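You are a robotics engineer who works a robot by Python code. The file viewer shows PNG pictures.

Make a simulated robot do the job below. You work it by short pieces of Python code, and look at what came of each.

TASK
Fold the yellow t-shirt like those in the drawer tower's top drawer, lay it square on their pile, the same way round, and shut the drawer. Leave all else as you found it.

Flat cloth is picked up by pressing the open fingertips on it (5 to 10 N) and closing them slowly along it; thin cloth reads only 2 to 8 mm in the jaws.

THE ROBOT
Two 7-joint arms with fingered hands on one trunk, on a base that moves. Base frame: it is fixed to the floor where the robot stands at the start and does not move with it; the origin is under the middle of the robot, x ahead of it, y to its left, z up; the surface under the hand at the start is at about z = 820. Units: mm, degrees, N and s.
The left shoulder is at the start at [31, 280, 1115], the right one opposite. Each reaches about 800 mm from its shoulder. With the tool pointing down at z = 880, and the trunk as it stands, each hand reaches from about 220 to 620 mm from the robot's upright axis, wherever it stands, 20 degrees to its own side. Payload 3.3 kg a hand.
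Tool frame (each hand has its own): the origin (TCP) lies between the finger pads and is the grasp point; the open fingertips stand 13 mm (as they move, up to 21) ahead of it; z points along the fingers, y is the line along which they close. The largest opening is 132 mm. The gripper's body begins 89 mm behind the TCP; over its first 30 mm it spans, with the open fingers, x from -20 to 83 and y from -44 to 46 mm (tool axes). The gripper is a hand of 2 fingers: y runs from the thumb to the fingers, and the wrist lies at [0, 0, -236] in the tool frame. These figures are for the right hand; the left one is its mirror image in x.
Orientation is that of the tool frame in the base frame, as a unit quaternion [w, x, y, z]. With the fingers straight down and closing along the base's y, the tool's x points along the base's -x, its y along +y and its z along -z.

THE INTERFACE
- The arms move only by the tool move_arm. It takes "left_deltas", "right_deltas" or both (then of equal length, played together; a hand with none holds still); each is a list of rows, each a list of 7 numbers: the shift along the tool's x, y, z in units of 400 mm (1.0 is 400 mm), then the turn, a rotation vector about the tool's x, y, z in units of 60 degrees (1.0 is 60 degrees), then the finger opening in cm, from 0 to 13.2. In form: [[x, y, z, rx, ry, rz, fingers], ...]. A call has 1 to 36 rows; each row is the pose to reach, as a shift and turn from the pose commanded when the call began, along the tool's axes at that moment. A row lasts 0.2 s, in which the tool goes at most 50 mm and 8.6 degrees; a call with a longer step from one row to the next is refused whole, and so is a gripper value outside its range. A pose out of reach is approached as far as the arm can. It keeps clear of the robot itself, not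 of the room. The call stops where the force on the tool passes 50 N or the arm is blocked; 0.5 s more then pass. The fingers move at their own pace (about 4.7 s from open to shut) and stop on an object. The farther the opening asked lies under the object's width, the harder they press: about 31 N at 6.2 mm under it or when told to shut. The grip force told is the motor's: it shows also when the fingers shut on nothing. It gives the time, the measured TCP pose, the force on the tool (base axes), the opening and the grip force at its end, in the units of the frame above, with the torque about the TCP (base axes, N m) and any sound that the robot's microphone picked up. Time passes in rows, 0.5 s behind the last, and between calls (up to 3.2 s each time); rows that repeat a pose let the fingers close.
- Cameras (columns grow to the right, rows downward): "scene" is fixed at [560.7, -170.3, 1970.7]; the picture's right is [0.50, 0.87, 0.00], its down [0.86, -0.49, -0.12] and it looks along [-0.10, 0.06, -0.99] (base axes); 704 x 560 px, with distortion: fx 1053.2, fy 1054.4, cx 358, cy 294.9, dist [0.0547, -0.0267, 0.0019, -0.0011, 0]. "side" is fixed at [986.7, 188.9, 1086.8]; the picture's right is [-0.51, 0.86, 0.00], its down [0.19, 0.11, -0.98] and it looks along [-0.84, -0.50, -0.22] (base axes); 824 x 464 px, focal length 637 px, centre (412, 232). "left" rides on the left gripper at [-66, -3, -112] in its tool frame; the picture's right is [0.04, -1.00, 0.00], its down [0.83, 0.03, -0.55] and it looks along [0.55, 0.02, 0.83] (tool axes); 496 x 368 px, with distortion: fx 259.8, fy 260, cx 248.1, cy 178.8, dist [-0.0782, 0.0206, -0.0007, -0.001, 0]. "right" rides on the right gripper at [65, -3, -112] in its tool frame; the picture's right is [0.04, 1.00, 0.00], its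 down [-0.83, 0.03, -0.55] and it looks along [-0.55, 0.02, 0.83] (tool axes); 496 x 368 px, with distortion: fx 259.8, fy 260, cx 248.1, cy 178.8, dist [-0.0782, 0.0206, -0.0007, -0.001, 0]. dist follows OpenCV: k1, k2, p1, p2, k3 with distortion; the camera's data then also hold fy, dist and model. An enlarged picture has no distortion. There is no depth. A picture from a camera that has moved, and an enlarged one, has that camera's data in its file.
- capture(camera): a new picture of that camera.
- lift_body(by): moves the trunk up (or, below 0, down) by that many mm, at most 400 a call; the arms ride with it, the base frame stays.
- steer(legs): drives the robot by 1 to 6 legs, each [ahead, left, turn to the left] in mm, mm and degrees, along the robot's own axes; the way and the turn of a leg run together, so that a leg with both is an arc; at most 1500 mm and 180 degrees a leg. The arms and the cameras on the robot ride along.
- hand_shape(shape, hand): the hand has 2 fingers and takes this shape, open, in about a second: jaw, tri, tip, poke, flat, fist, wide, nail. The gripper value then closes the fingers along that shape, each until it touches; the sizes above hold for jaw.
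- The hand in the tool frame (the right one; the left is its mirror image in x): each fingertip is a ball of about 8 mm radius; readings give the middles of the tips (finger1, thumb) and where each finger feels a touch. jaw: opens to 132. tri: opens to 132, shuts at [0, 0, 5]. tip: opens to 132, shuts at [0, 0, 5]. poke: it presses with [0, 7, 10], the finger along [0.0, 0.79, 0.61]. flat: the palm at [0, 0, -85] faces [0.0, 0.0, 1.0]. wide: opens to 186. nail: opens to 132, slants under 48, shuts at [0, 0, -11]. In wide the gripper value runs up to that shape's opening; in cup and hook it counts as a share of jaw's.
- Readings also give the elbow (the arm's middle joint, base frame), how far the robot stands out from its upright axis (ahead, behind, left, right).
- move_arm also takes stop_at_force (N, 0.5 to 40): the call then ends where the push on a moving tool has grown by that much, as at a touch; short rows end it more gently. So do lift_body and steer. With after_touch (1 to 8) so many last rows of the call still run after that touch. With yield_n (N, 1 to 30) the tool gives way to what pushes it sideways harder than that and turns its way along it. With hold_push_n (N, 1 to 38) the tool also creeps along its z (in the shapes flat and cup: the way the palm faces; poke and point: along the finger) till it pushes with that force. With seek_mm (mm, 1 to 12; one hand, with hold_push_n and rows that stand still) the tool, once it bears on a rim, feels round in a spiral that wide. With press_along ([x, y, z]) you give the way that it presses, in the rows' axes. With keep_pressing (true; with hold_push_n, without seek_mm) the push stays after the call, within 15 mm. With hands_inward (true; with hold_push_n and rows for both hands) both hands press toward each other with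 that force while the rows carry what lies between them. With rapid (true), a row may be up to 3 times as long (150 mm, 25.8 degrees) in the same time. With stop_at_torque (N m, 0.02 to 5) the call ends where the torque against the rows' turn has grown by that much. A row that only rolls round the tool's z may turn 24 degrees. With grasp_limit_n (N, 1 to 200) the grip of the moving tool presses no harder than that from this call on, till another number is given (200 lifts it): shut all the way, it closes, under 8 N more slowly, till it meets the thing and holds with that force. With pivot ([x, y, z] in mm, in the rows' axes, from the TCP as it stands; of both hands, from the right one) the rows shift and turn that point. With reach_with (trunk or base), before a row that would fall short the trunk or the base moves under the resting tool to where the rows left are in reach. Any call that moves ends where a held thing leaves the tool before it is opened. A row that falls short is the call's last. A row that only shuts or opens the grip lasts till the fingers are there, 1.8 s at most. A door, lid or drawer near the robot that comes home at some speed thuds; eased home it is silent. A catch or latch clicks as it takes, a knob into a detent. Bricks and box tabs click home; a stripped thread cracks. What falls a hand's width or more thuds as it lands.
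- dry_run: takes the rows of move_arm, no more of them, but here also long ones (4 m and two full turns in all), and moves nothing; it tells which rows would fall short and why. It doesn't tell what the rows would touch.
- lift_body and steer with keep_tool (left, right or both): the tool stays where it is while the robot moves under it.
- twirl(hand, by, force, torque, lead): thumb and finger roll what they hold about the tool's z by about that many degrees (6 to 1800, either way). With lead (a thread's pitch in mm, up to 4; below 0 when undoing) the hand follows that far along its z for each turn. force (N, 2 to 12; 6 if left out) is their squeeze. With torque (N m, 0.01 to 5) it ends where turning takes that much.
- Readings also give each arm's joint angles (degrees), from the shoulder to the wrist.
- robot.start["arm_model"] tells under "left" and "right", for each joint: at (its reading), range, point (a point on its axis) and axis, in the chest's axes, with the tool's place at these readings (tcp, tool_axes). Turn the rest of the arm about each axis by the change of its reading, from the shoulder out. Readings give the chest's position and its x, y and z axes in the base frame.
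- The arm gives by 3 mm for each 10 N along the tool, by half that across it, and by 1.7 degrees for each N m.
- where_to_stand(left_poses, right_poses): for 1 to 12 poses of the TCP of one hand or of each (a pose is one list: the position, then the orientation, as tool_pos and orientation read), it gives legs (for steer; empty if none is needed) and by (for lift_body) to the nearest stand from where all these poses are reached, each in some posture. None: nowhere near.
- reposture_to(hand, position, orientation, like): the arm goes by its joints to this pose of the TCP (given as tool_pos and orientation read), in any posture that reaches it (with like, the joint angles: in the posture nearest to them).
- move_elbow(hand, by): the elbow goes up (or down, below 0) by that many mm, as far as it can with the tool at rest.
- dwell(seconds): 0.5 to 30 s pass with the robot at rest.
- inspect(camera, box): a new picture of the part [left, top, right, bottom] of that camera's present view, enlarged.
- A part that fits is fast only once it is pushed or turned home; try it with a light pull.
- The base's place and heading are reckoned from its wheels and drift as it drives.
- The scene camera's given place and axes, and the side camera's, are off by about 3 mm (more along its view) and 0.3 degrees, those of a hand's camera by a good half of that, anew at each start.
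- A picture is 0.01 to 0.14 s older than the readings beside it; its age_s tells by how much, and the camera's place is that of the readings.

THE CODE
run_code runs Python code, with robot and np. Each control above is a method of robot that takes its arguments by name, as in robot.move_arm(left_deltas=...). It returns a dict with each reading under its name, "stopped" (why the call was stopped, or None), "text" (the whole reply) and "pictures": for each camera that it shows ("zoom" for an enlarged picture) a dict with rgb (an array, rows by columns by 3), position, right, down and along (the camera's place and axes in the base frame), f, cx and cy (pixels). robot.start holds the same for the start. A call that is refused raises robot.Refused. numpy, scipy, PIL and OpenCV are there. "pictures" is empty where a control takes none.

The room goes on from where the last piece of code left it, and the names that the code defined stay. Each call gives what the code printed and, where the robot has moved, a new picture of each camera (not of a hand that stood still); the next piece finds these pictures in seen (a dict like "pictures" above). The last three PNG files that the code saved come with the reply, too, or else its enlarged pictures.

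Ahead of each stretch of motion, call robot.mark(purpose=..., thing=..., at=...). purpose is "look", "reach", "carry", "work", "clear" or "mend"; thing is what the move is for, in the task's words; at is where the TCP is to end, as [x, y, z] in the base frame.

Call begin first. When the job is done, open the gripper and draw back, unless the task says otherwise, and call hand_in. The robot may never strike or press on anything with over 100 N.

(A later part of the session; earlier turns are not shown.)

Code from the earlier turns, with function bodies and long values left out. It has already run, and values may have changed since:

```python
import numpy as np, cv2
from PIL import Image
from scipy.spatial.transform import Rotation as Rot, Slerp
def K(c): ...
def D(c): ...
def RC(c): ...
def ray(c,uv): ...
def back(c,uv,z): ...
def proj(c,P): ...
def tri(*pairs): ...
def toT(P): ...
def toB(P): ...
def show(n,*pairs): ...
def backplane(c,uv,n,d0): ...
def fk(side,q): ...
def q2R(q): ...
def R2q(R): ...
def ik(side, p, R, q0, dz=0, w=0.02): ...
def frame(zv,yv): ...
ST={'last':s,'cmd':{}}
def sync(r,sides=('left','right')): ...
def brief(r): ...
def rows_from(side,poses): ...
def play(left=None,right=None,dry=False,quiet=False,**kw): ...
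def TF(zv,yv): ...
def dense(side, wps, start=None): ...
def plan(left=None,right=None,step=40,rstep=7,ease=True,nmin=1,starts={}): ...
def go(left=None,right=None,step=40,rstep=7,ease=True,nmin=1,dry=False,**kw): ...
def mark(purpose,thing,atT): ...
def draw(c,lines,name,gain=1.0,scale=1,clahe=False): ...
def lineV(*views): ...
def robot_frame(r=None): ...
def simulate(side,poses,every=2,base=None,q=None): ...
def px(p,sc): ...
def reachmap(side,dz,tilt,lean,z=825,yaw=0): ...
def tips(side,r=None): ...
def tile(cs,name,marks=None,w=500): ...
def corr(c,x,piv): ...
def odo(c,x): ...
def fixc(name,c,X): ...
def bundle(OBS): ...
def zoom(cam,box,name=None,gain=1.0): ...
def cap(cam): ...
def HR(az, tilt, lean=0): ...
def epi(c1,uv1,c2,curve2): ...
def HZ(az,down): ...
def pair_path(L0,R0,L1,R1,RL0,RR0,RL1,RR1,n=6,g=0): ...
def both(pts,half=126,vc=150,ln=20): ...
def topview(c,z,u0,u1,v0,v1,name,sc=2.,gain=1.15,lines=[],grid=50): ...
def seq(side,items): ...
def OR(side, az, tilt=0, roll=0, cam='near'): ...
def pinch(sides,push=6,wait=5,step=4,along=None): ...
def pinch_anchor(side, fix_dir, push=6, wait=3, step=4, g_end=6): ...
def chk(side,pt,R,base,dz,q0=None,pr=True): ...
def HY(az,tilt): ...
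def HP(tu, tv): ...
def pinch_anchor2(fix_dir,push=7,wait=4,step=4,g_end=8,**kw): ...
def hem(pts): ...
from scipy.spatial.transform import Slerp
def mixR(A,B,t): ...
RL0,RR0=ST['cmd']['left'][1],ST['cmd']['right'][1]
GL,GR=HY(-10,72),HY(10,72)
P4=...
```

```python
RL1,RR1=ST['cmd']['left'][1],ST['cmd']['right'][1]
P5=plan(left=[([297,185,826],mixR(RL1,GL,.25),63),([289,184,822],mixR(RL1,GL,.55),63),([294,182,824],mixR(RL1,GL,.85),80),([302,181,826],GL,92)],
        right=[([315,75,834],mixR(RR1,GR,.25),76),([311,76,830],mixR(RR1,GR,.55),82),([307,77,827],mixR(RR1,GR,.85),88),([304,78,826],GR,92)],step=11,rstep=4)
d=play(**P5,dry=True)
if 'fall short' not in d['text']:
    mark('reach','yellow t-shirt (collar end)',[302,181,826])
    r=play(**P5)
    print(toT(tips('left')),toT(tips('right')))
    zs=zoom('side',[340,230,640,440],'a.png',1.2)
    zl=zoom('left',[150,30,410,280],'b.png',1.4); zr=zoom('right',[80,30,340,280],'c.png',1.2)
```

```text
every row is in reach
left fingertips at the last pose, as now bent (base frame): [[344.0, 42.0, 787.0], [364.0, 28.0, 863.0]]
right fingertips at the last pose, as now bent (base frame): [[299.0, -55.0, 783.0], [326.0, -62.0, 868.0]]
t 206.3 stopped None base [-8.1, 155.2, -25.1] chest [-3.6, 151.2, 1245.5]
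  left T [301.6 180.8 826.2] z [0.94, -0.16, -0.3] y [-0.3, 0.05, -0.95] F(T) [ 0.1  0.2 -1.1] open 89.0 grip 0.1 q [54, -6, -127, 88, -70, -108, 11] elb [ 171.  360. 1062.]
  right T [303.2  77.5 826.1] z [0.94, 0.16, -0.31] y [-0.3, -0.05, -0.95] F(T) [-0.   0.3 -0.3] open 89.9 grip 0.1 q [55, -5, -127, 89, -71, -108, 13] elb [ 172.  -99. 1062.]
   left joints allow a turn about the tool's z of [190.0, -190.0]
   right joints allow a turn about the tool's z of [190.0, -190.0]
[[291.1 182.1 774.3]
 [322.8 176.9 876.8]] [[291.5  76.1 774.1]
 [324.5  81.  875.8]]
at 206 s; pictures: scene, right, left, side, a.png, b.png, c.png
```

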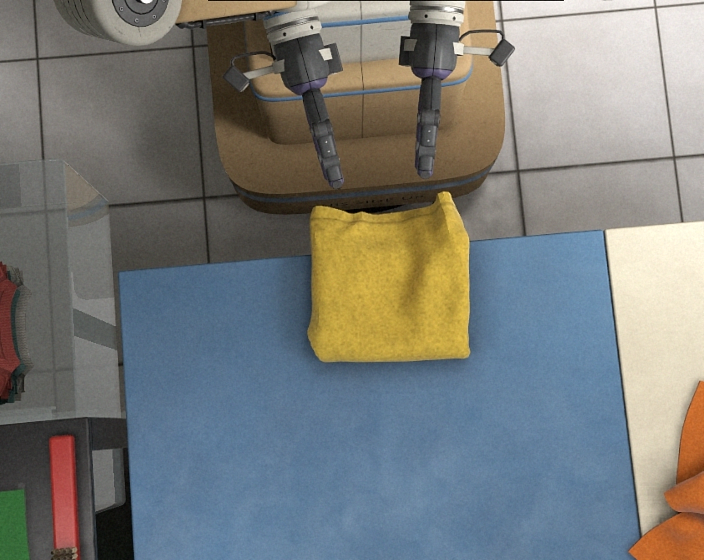

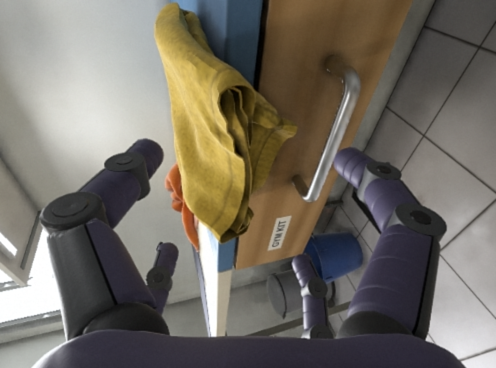

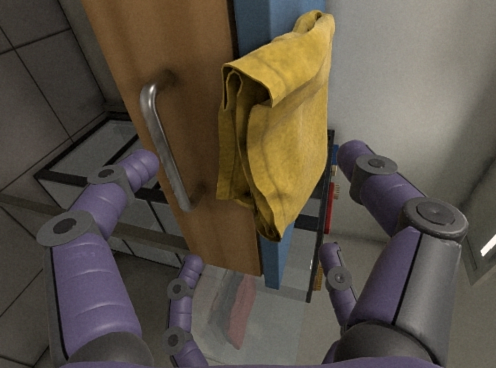

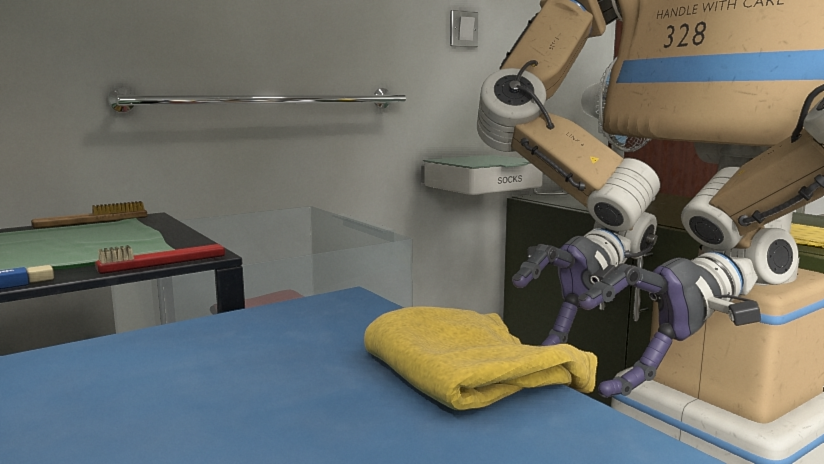

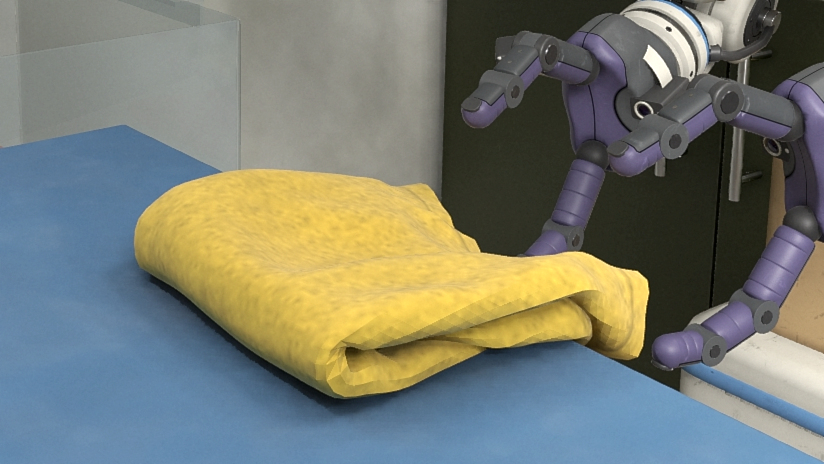

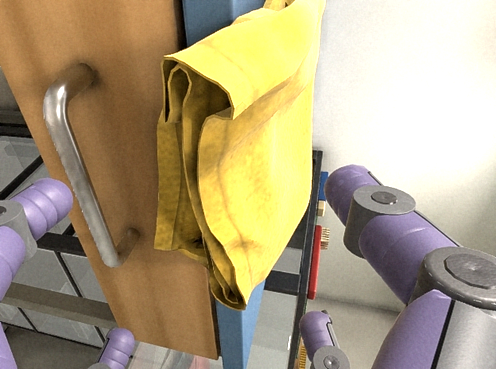

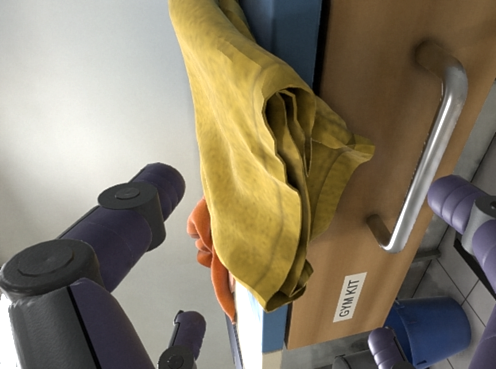

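```python
zc=zoom('scene',[290,170,510,400],None,1.1)
topview(zc,835,300,560,10,260,'a.png',sc=3,gain=1.05)
show('R collar tip',(zl,(156,248)),(zr,(376,147)))
show('hem L low corner',(zl,(164,57)),(zr,(304,289)))
show('hem L top corner',(zl,(231,96)),(zr,(266,311)))
show('hem R',(zl,(240,308)),(zr,(267,100)))
show('handle R corner',(zl,(113,260)),(zr,(457,80)))
show('handle L corner',(zl,(55,103)),(zr,(395,246)))
zl2=zoom('left',[200,55,300,230],'b.png',1.7); zr2=zoom('right',[200,70,310,250],'c.png',1.5)
```

```text
R collar tip base [357.  -64.7 773. ] T [351.1  91.3 773. ] [0.2, 0.2]
hem L low corner base [411.9  41.  797.6] T [356.6 210.3 797.6] [0.4, 0.4]
hem L top corner base [393.7  40.5 829.7] T [340.3 202.2 829.7] [0.0, 0.0]
hem R base [333.9 -89.9 831.3] T [340.7  58.7 831.3] [0.7, 0.7]
handle R corner base [350.6 -94.6 731. ] T [357.9  61.5 731. ] [1.2, 1.2]
handle L corner base [404.4  16.1 729.5] T [360.2 184.6 729.5] [0.2, 0.2]
at 206 s; pictures: a.png, b.png, c.png
```

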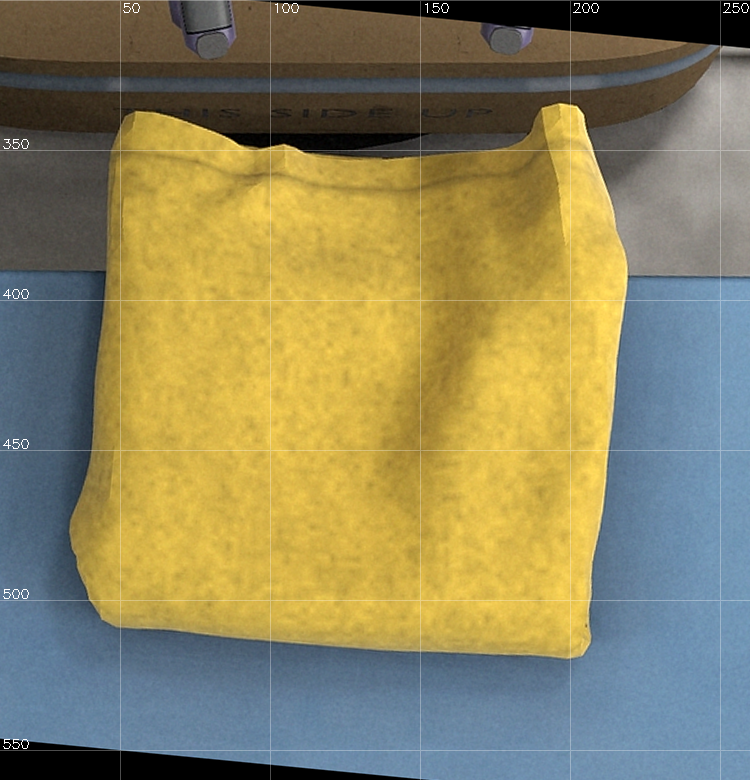

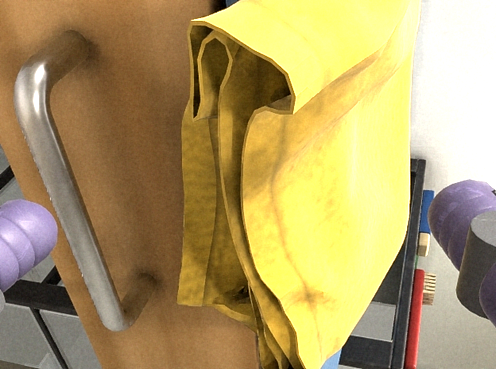

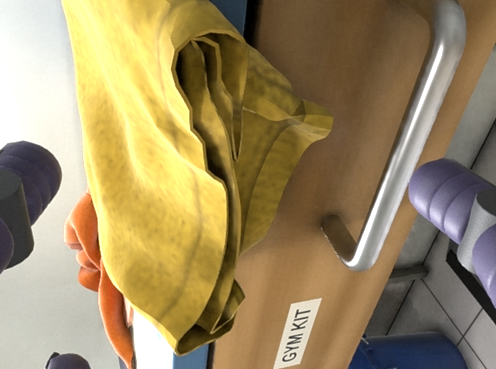

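```python
P6=plan(left=[([325,180,820],GL,104),([390,178,820],GL,104)],right=[([325,78,819],GR,104),([384,78,819],GR,104)],step=22)
d=play(**P6,dry=True)
if 'fall short' not in d['text']:
    mark('reach','yellow t-shirt (collar end)',[390,178,820])
    r=play(**P6,stop_at_force=6)
    print(toT(tips('left')),toT(tips('right')))
    zs=zoom('side',[340,230,640,440],'a.png',1.2)
    cl=cap('left'); cr=cap('right')
    im=np.hstack([np.clip(cl['rgb']*1.4,0,255).astype(np.uint8),cr['rgb']]); Image.fromarray(cv2.resize(im,None,fx=1.6,fy=1.6,interpolation=cv2.INTER_CUBIC)).save('b.png')
```

```text
left hand would fall short: row 6 (row 6: joint 3 at its end (1 is at the shoulder); short by 8.0 mm and 0.0 degrees; another posture of the arm reaches the last pose; with reach_with the robot looks for a place from which the rows are in reach)
right hand would fall short: row 5, 6 (row 5: joint 3 at its end (1 is at the shoulder); short by 6.0 mm and 0.0 degrees; another posture of the arm reaches the last pose; with reach_with the robot looks for a place from which the rows are in reach)
left fingertips at the last pose, as now bent (base frame): [[419.0, 4.0, 768.0], [446.0, -15.0, 871.0]]
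right fingertips at the last pose, as now bent (base frame): [[369.0, -88.0, 767.0], [401.0, -96.0, 870.0]]
at 206 s; pictures: scene, side
```

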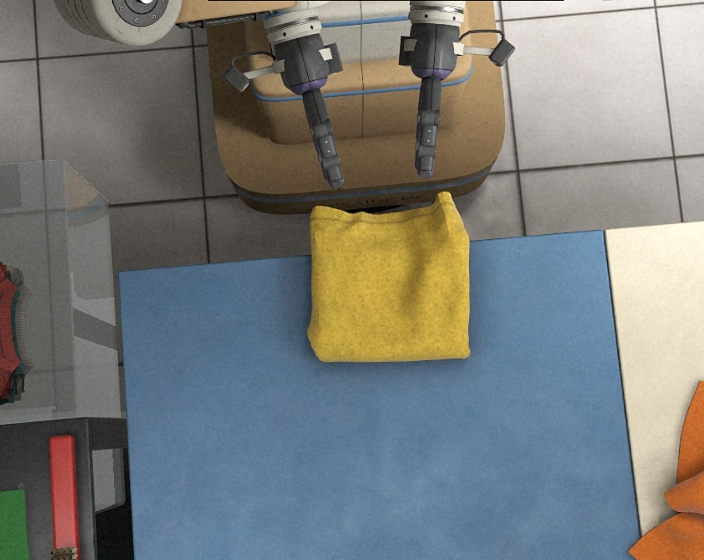

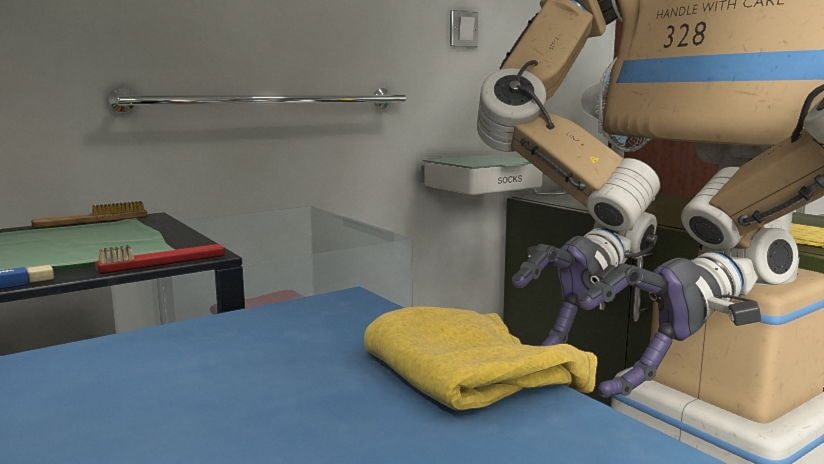

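```python
for yw in (14,18):
    GL,GR=HY(-yw,72),HY(yw,72)
    P6=plan(left=[([325,180,820],mixR(ST['cmd']['left'][1],GL,.5),104),([391,178,820],GL,104)],right=[([325,78,819],mixR(ST['cmd']['right'][1],GR,.5),104),([385,78,819],GR,104)],step=22)
    d=play(**P6,dry=True)
    simulate('left',P6['left'],9); simulate('right',P6['right'],9)
```

```text
left hand would fall short: row 3, 4, 5, 6 (row 3: the arm would meet the robot's body; short by 5.0 mm and 0.0 degrees; another posture of the arm reaches the last pose; with reach_with the robot looks for a place from which the rows are in reach)
right hand would fall short: row 4, 5, 6 (row 4: joint 3 at its end (1 is at the shoulder); short by 13.0 mm and 1.0 degrees; another posture of the arm reaches the last pose; with reach_with the robot looks for a place from which the rows are in reach)
left fingertips at the last pose, as now bent (base frame): [[420.0, 4.0, 768.0], [446.0, -16.0, 871.0]]
right fingertips at the last pose, as now bent (base frame): [[369.0, -89.0, 767.0], [402.0, -95.0, 870.0]]
0 [312. 181. 822.] [  57.   -8. -129.   87.  -70. -106.   13.] 0.0 elb [ 185.  356. 1064.]
3 [369. 179. 820.] [  70.  -16. -147.   83.  -55.  -88.   16.] 3.2 elb [ 208.  320. 1118.]
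4 [384. 178. 820.] [  73.  -16. -147.   84.  -48.  -86.   10.] 11.1 elb [ 214.  323. 1127.]
5 [391. 178. 820.] [  74.  -15. -147.   84.  -44.  -85.    7.] 14.6 elb [ 217.  325. 1131.]
0 [313.  78. 822.] [  58.   -6. -130.   88.  -71. -107.   16.] 0.0 elb [ 186.  -93. 1065.]
3 [365.  78. 819.] [  69.  -15. -147.   84.  -64.  -90.   25.] 4.7 elb [ 206.  -52. 1112.]
4 [379.  78. 819.] [  72.  -15. -147.   85.  -58.  -89.   20.] 12.9 elb [ 211.  -54. 1122.]
5 [385.  78. 819.] [  73.  -15. -147.   85.  -55.  -88.   17.] 16.6 elb [ 214.  -55. 1126.]
left hand would fall short: row 3, 4, 5, 6 (row 3: the arm would meet the robot's body; short by 12.0 mm and 1.0 degrees; another posture of the arm reaches the last pose; with reach_with the robot looks for a place from which the rows are in reach)
right hand would fall short: row 3, 4, 5, 6 (row 3: joint 3 at its end (1 is at the shoulder); short by 8.0 mm and 1.0 degrees; another posture of the arm reaches the last pose; with reach_with the robot looks for a place from which the rows are in reach)
left fingertips at the last pose, as now bent (base frame): [[421.0, 5.0, 768.0], [445.0, -18.0, 871.0]]
right fingertips at the last pose, as now bent (base frame): [[369.0, -90.0, 767.0], [402.0, -94.0, 870.0]]
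0 [312. 181. 822.] [  58.   -8. -130.   87.  -70. -106.   14.] 0.0 elb [ 187.  355. 1066.]
3 [369. 179. 820.] [  71.  -17. -147.   86.  -61.  -89.   22.] 14.1 elb [ 209.  319. 1121.]
4 [384. 178. 820.] [  74.  -16. -147.   87.  -54.  -87.   15.] 24.1 elb [ 216.  321. 1132.]
5 [391. 178. 820.] [  75.  -16. -147.   87.  -50.  -86.   11.] 28.6 elb [ 219.  322. 1138.]
0 [313.  78. 822.] [  58.   -6. -131.   89.  -72. -106.   17.] 0.0 elb [ 188.  -92. 1067.]
3 [365.  78. 819.] [  69.  -16. -147.   86.  -73.  -92.   34.] 14.7 elb [ 204.  -51. 1110.]
4 [379.  78. 819.] [  71.  -15. -147.   87.  -68.  -91.   29.] 24.9 elb [ 210.  -52. 1121.]
5 [385.  78. 819.] [  73.  -15. -147.   88.  -65.  -90.   26.] 29.6 elb [ 213.  -53. 1126.]
at 206 s; pictures: scene, side
```

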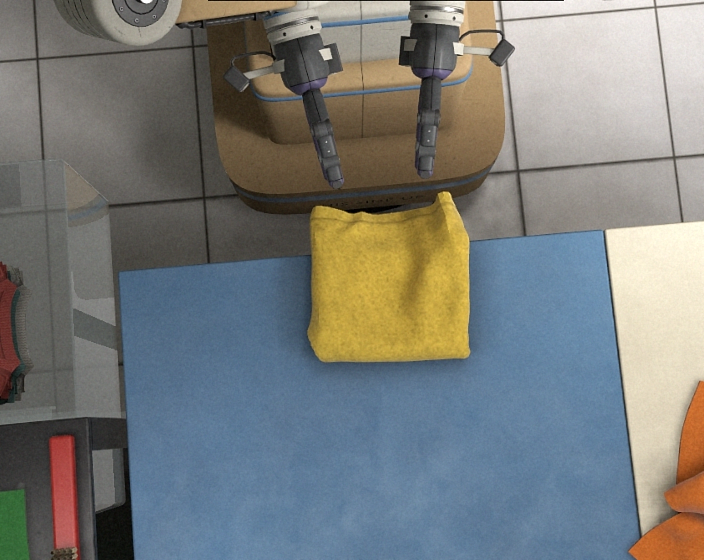

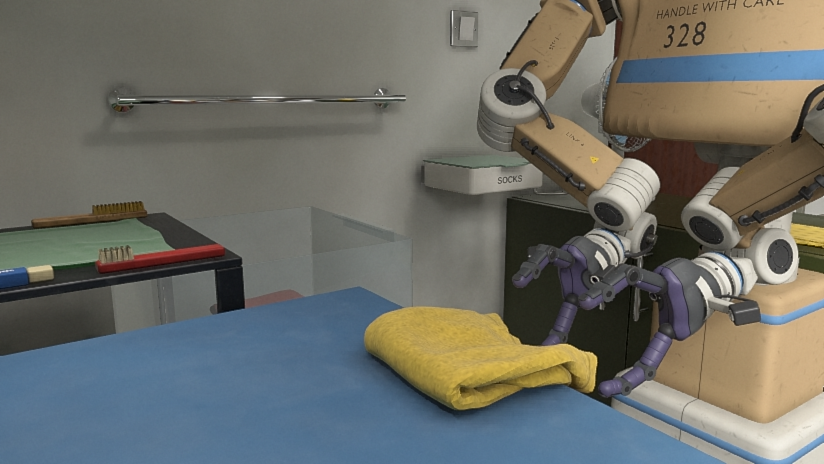

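```python
for yw,tl in ((6,72),(7,68),(10,66),(5,68)):
    GL,GR=HY(-yw,tl),HY(yw,tl)
    P6=plan(left=[([325,180,820],mixR(ST['cmd']['left'][1],GL,.5),104),([393,178,820],GL,104)],right=[([325,78,819],mixR(ST['cmd']['right'][1],GR,.5),104),([387,78,819],GR,104)],step=22)
    print(yw,tl); d=play(**P6,dry=True)
    simulate('left',P6['left'][-1:],9); simulate('right',P6['right'][-1:],9)
```

```text
6 72
every row is in reach
left fingertips at the last pose, as now bent (base frame): [[421.0, 2.0, 768.0], [450.0, -15.0, 871.0]]
right fingertips at the last pose, as now bent (base frame): [[372.0, -88.0, 767.0], [403.0, -99.0, 870.0]]
0 [393. 178. 820.] [  68.  -17. -142.   74.  -54.  -84.   12.] 0.0 elb [ 203.  316. 1111.]
0 [387.  78. 819.] [  68.  -15. -143.   77.  -57.  -86.   16.] 0.0 elb [ 204.  -53. 1109.]
7 68
every row is in reach
left fingertips at the last pose, as now bent (base frame): [[418.0, 4.0, 769.0], [452.0, -17.0, 870.0]]
right fingertips at the last pose, as now bent (base frame): [[368.0, -87.0, 768.0], [406.0, -100.0, 868.0]]
0 [393. 178. 820.] [  72.  -16. -141.   79.  -53.  -80.   11.] 0.0 elb [ 213.  321. 1125.]
0 [387.  78. 819.] [  72.  -14. -142.   82.  -55.  -82.   15.] 0.0 elb [ 214.  -57. 1125.]
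10 66
every row is in reach
left fingertips at the last pose, as now bent (base frame): [[417.0, 6.0, 770.0], [453.0, -19.0, 869.0]]
right fingertips at the last pose, as now bent (base frame): [[366.0, -88.0, 768.0], [408.0, -99.0, 867.0]]
0 [393. 178. 820.] [  76.  -16. -145.   83.  -49.  -77.   11.] 0.0 elb [ 220.  320. 1142.]
0 [387.  78. 819.] [  76.  -15. -147.   86.  -51.  -79.   15.] 0.0 elb [ 220.  -53. 1143.]
5 68
every row is in reach
left fingertips at the last pose, as now bent (base frame): [[418.0, 4.0, 769.0], [453.0, -16.0, 870.0]]
right fingertips at the last pose, as now bent (base frame): [[368.0, -87.0, 768.0], [406.0, -100.0, 868.0]]
0 [393. 178. 820.] [  70.  -15. -138.   77.  -55.  -81.   10.] 0.0 elb [ 210.  323. 1118.]
0 [387.  78. 819.] [  70.  -13. -139.   80.  -57.  -83.   13.] 0.0 elb [ 211.  -60. 1118.]
at 206 s; pictures: scene, side
```

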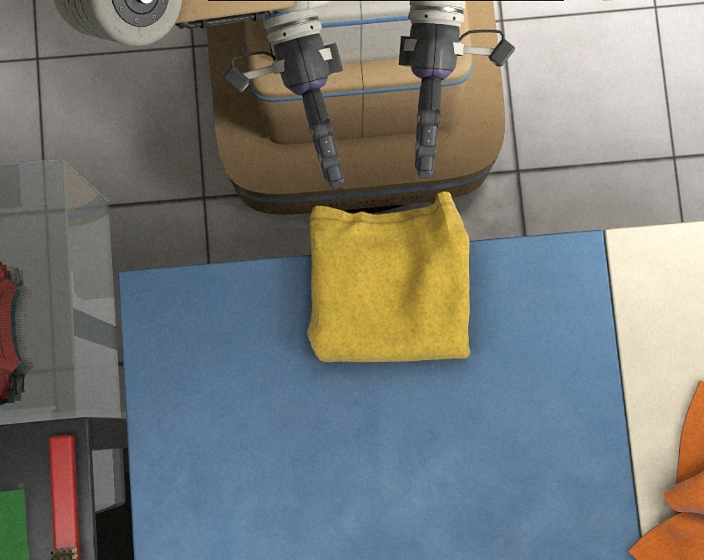

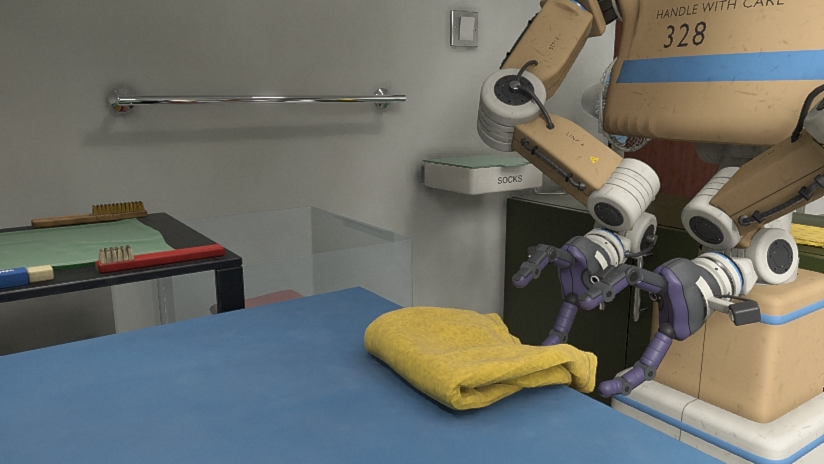

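```python
GL,GR=HY(-7,71),HY(4,71)
P6=plan(left=[([325,180,820],mixR(ST['cmd']['left'][1],GL,.5),104),([390,178,820],GL,104)],right=[([325,78,819],mixR(ST['cmd']['right'][1],GR,.5),104),([385,78,819],GR,104)],step=22)
d=play(**P6,dry=True)
if 'fall short' not in d['text']:
    mark('reach','yellow t-shirt (collar end)',[390,178,820])
    r=play(**P6,stop_at_force=6)
    print(toT(tips('left')),toT(tips('right')))
    zs=zoom('side',[340,230,640,440],'a.png',1.2)
    cl=cap('left'); cr=cap('right')
    im=np.hstack([np.clip(cl['rgb']*1.4,0,255).astype(np.uint8),cr['rgb']]); Image.fromarray(cv2.resize(im,None,fx=1.6,fy=1.6,interpolation=cv2.INTER_CUBIC)).save('b.png')
```

```text
every row is in reach
left fingertips at the last pose, as now bent (base frame): [[418.0, 4.0, 769.0], [447.0, -14.0, 871.0]]
right fingertips at the last pose, as now bent (base frame): [[369.0, -87.0, 767.0], [402.0, -99.0, 869.0]]
t 210.9 stopped None base [-8.1, 155.2, -25.1] chest [-3.0, 150.8, 1246.1]
  left T [389.6 178.4 820.6] z [0.94, -0.11, -0.32] y [-0.32, 0.04, -0.95] F(T) [-0.3 -0.3 -0.8] open 102.7 grip 0.0 q [69, -13, -143, 79, -34, -85, -6] elb [ 202.  335. 1122.]
  right T [384.4  77.5 819.8] z [0.94, 0.07, -0.32] y [-0.32, -0.03, -0.95] F(T) [-0.4  0.1 -0.8] open 101.5 grip 0.0 q [66, -15, -140, 76, -58, -85, 14] elb [ 193.  -54. 1111.]
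   left joints allow a turn about the tool's z of [30.0, -210.0]
   right joints allow a turn about the tool's z of [220.0, 0.0]
[[375.8 178.8 761.2]
 [413.3 175.8 876.3]] [[370.3  75.6 762.7]
 [408.3  79.  875.3]]
at 211 s; pictures: scene, right, left, side, a.png, b.png
```

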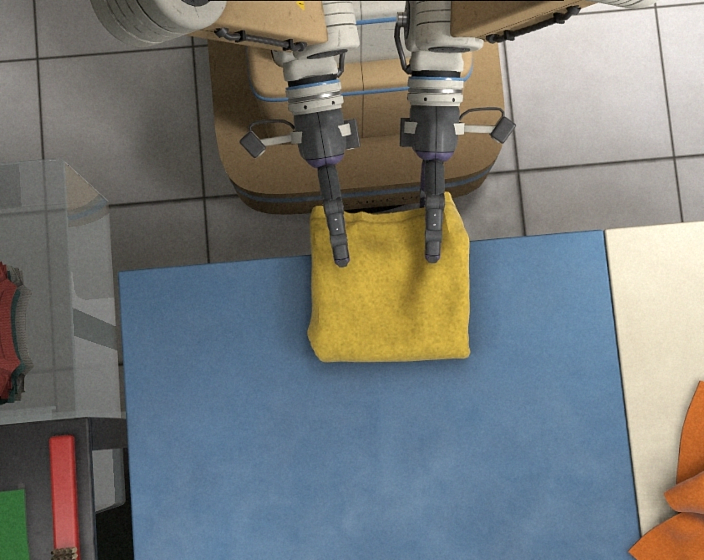

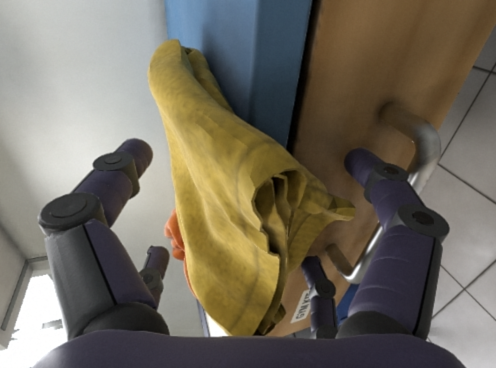

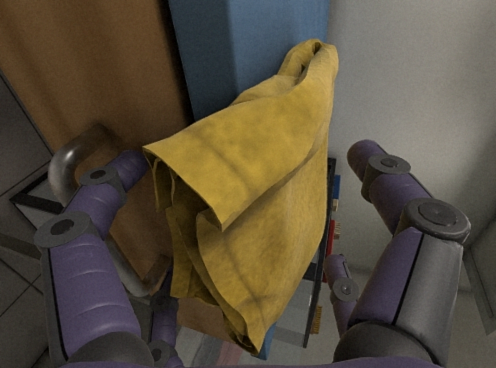

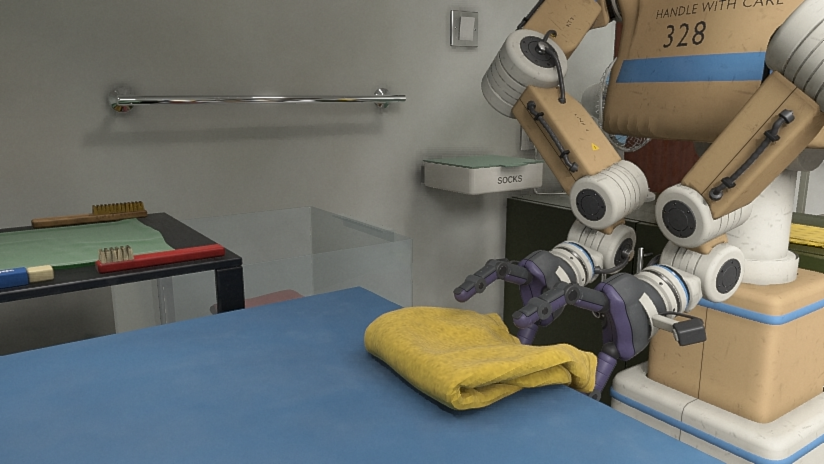

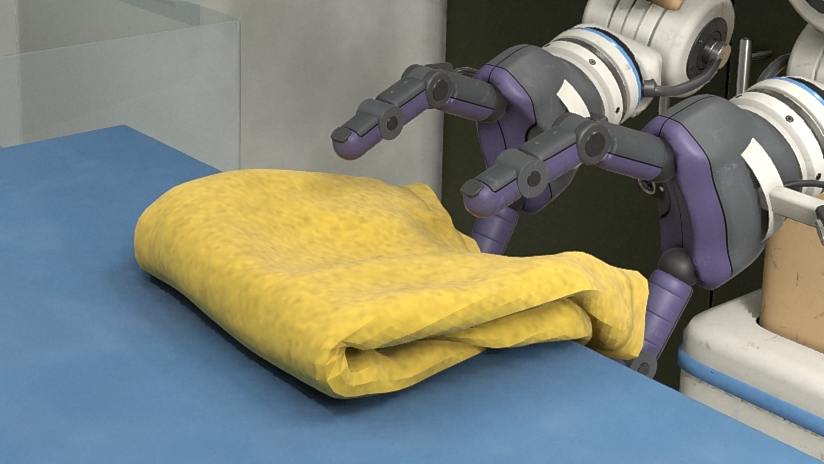

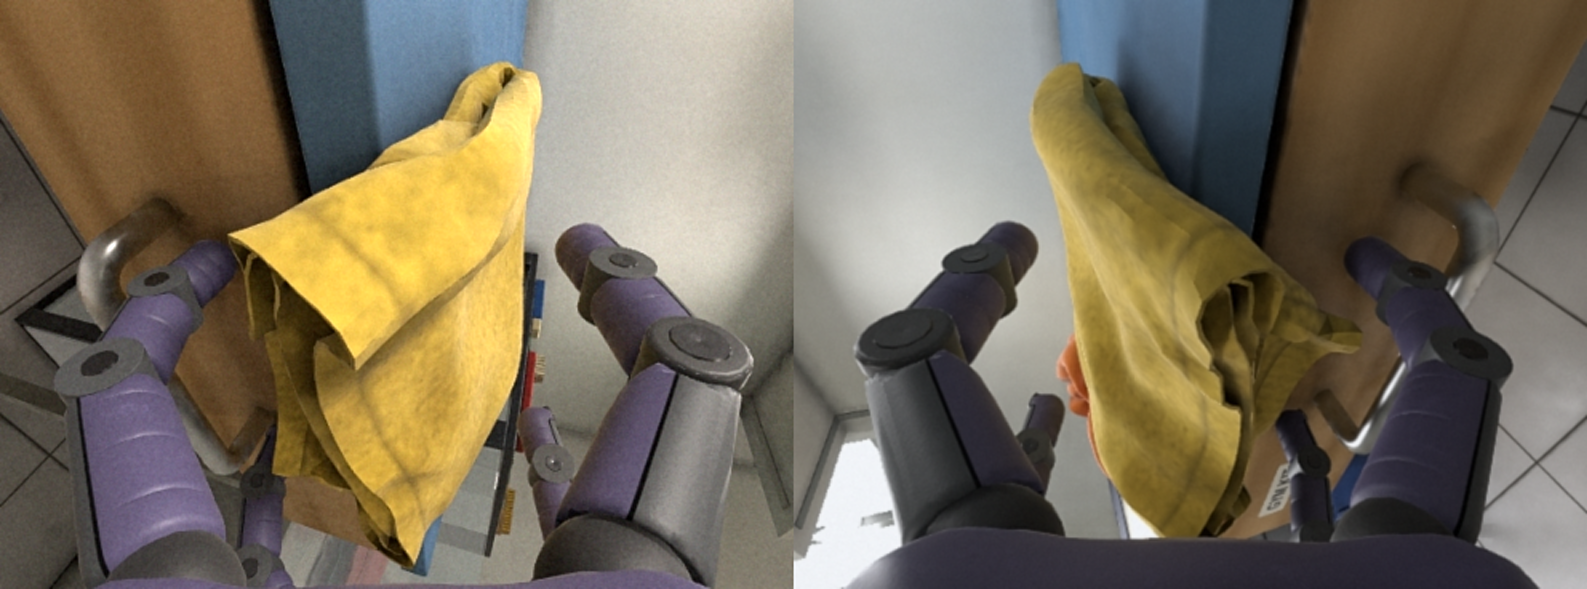

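```python
def uzline(c,pts):
    o=toT(c['position']); d=toT(ray(c,np.array(pts,float))); s=d[:,2]/d[:,0]; return o[0],o[2],s
for nm,a,b in (('bottom',[(322,2),(314,85)],[(311,2),(291,140)]),('top',[(276,2),(271,50)],[(259,2),(251,105)])):
    u1,z1,s1=uzline(zr,a); u2,z2,s2=uzline(cr,b); print(nm,s1,s2); s1=s1.mean(); s2=s2.mean()
    u=(z2-z1+s1*u1-s2*u2)/(s1-s2); print(nm,u,z1+s1*(u-u1))
draw(cr,[[[390,v,819] for v in range(-40,260,10)],[[390,v,790] for v in range(-40,260,10)]],'a.png',1.2,2)
draw(cl,[[[390,v,819] for v in range(-40,300,10)],[[390,v,790] for v in range(-40,300,10)]],'b.png',1.5,2)
```

```text
bottom [-0.4 -0.4] [-0.6 -0.6]
bottom 392.4906452924705 794.3739884259913
top [-0.3 -0.2] [-0.4 -0.4]
top 394.26853933078894 817.0352302396532
at 211 s; pictures: a.png, b.png
```

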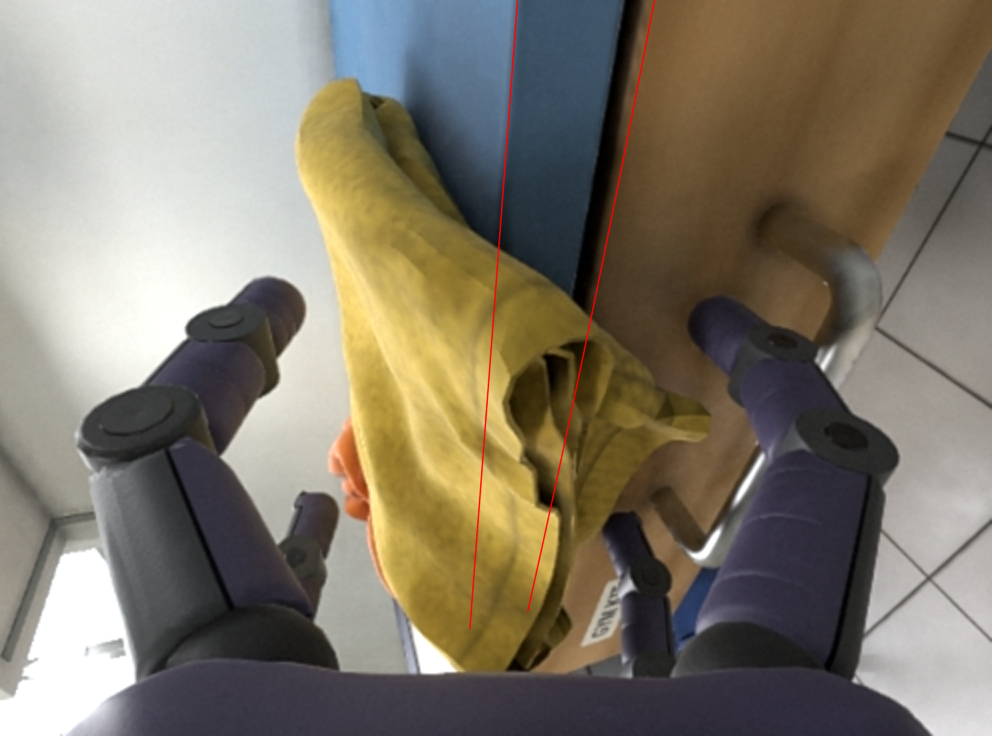

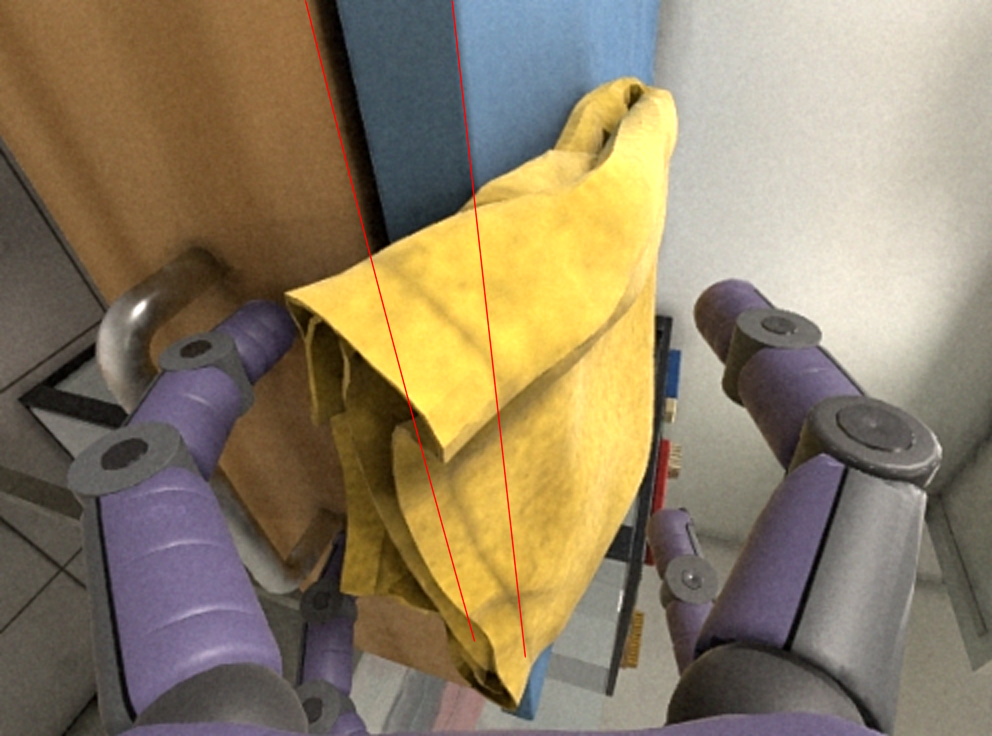

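```python
a={}
gs=list(range(98,13,-6))+[0,0,0]
for sd,ul,v,R in (('left',379,178,GL),('right',374,78,GR)):
    up=-toT(R[:,1]); zt=toT(R[:,2]); rows=[]
    for i,g in enumerate(gs):
        gg=max(g,20); zl_=np.interp(gg,[20,104],[812,761])
        u_=np.interp(i,[0,3],[ul-3,ul])
        tcp=np.array([u_,v,zl_])+up*(gg+17)/2-5*zt; tcp[1]=v
        rows.append((toB(tcp),R,g))
    a[sd]=rows
d=play(**a,dry=True)
if 'fall short' not in d['text']:
    mark('reach','yellow t-shirt (collar end)',toT(a['left'][-1][0]))
    r=play(**a,grasp_limit_n=20)
    print(toT(tips('left')),toT(tips('right')))
    zs=zoom('side',[340,230,640,440],'a.png',1.2)
    cl=cap('left'); cr=cap('right')
    im=np.hstack([np.clip(cl['rgb']*1.4,0,255).astype(np.uint8),cr['rgb']]); Image.fromarray(cv2.resize(im,None,fx=1.6,fy=1.6,interpolation=cv2.INTER_CUBIC)).save('b.png')
    zc=zoom('scene',[290,150,510,380],None,1.1)
    topview(zc,840,300,560,10,260,'c.png',sc=3,gain=1.05)
```

```text
every row is in reach
left fingertips at the last pose, as now bent (base frame): [[407.0, 9.0, 773.0], [440.0, -11.0, 887.0]]
right fingertips at the last pose, as now bent (base frame): [[359.0, -82.0, 774.0], [395.0, -96.0, 887.0]]
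t 215.6 stopped None base [-8.1, 155.2, -25.1] chest [-3.2, 150.9, 1246.1]
  left T [380.  178.2 831.6] z [0.94, -0.11, -0.32] y [-0.32, 0.04, -0.95] F(T) [-0.2  0.1 -0.2] open 13.3 grip 19.7 q [69, -11, -140, 84, -36, -88, -7] elb [ 205.  344. 1123.]
  right T [374.5  77.  832. ] z [0.94, 0.07, -0.32] y [-0.32, -0.03, -0.95] F(T) [ 0.2 -0.   0.1] open 13.3 grip 19.8 q [65, -11, -133, 80, -62, -90, 13] elb [ 195.  -68. 1107.]
   left_mean force [-0.01, 0.14, -0.33]
   right_mean force [0.26, 0.01, -0.1]
   left joints allow a turn about the tool's z of [50.0, -220.0]
   right joints allow a turn about the tool's z of [220.0, -30.0]
[[380.1 177.6 825.5]
 [386.5 176.9 843.3]] [[373.7  76.6 825.3]
 [381.6  77.6 843.8]]
at 216 s; pictures: scene, right, left, side, a.png, b.png, c.png
```

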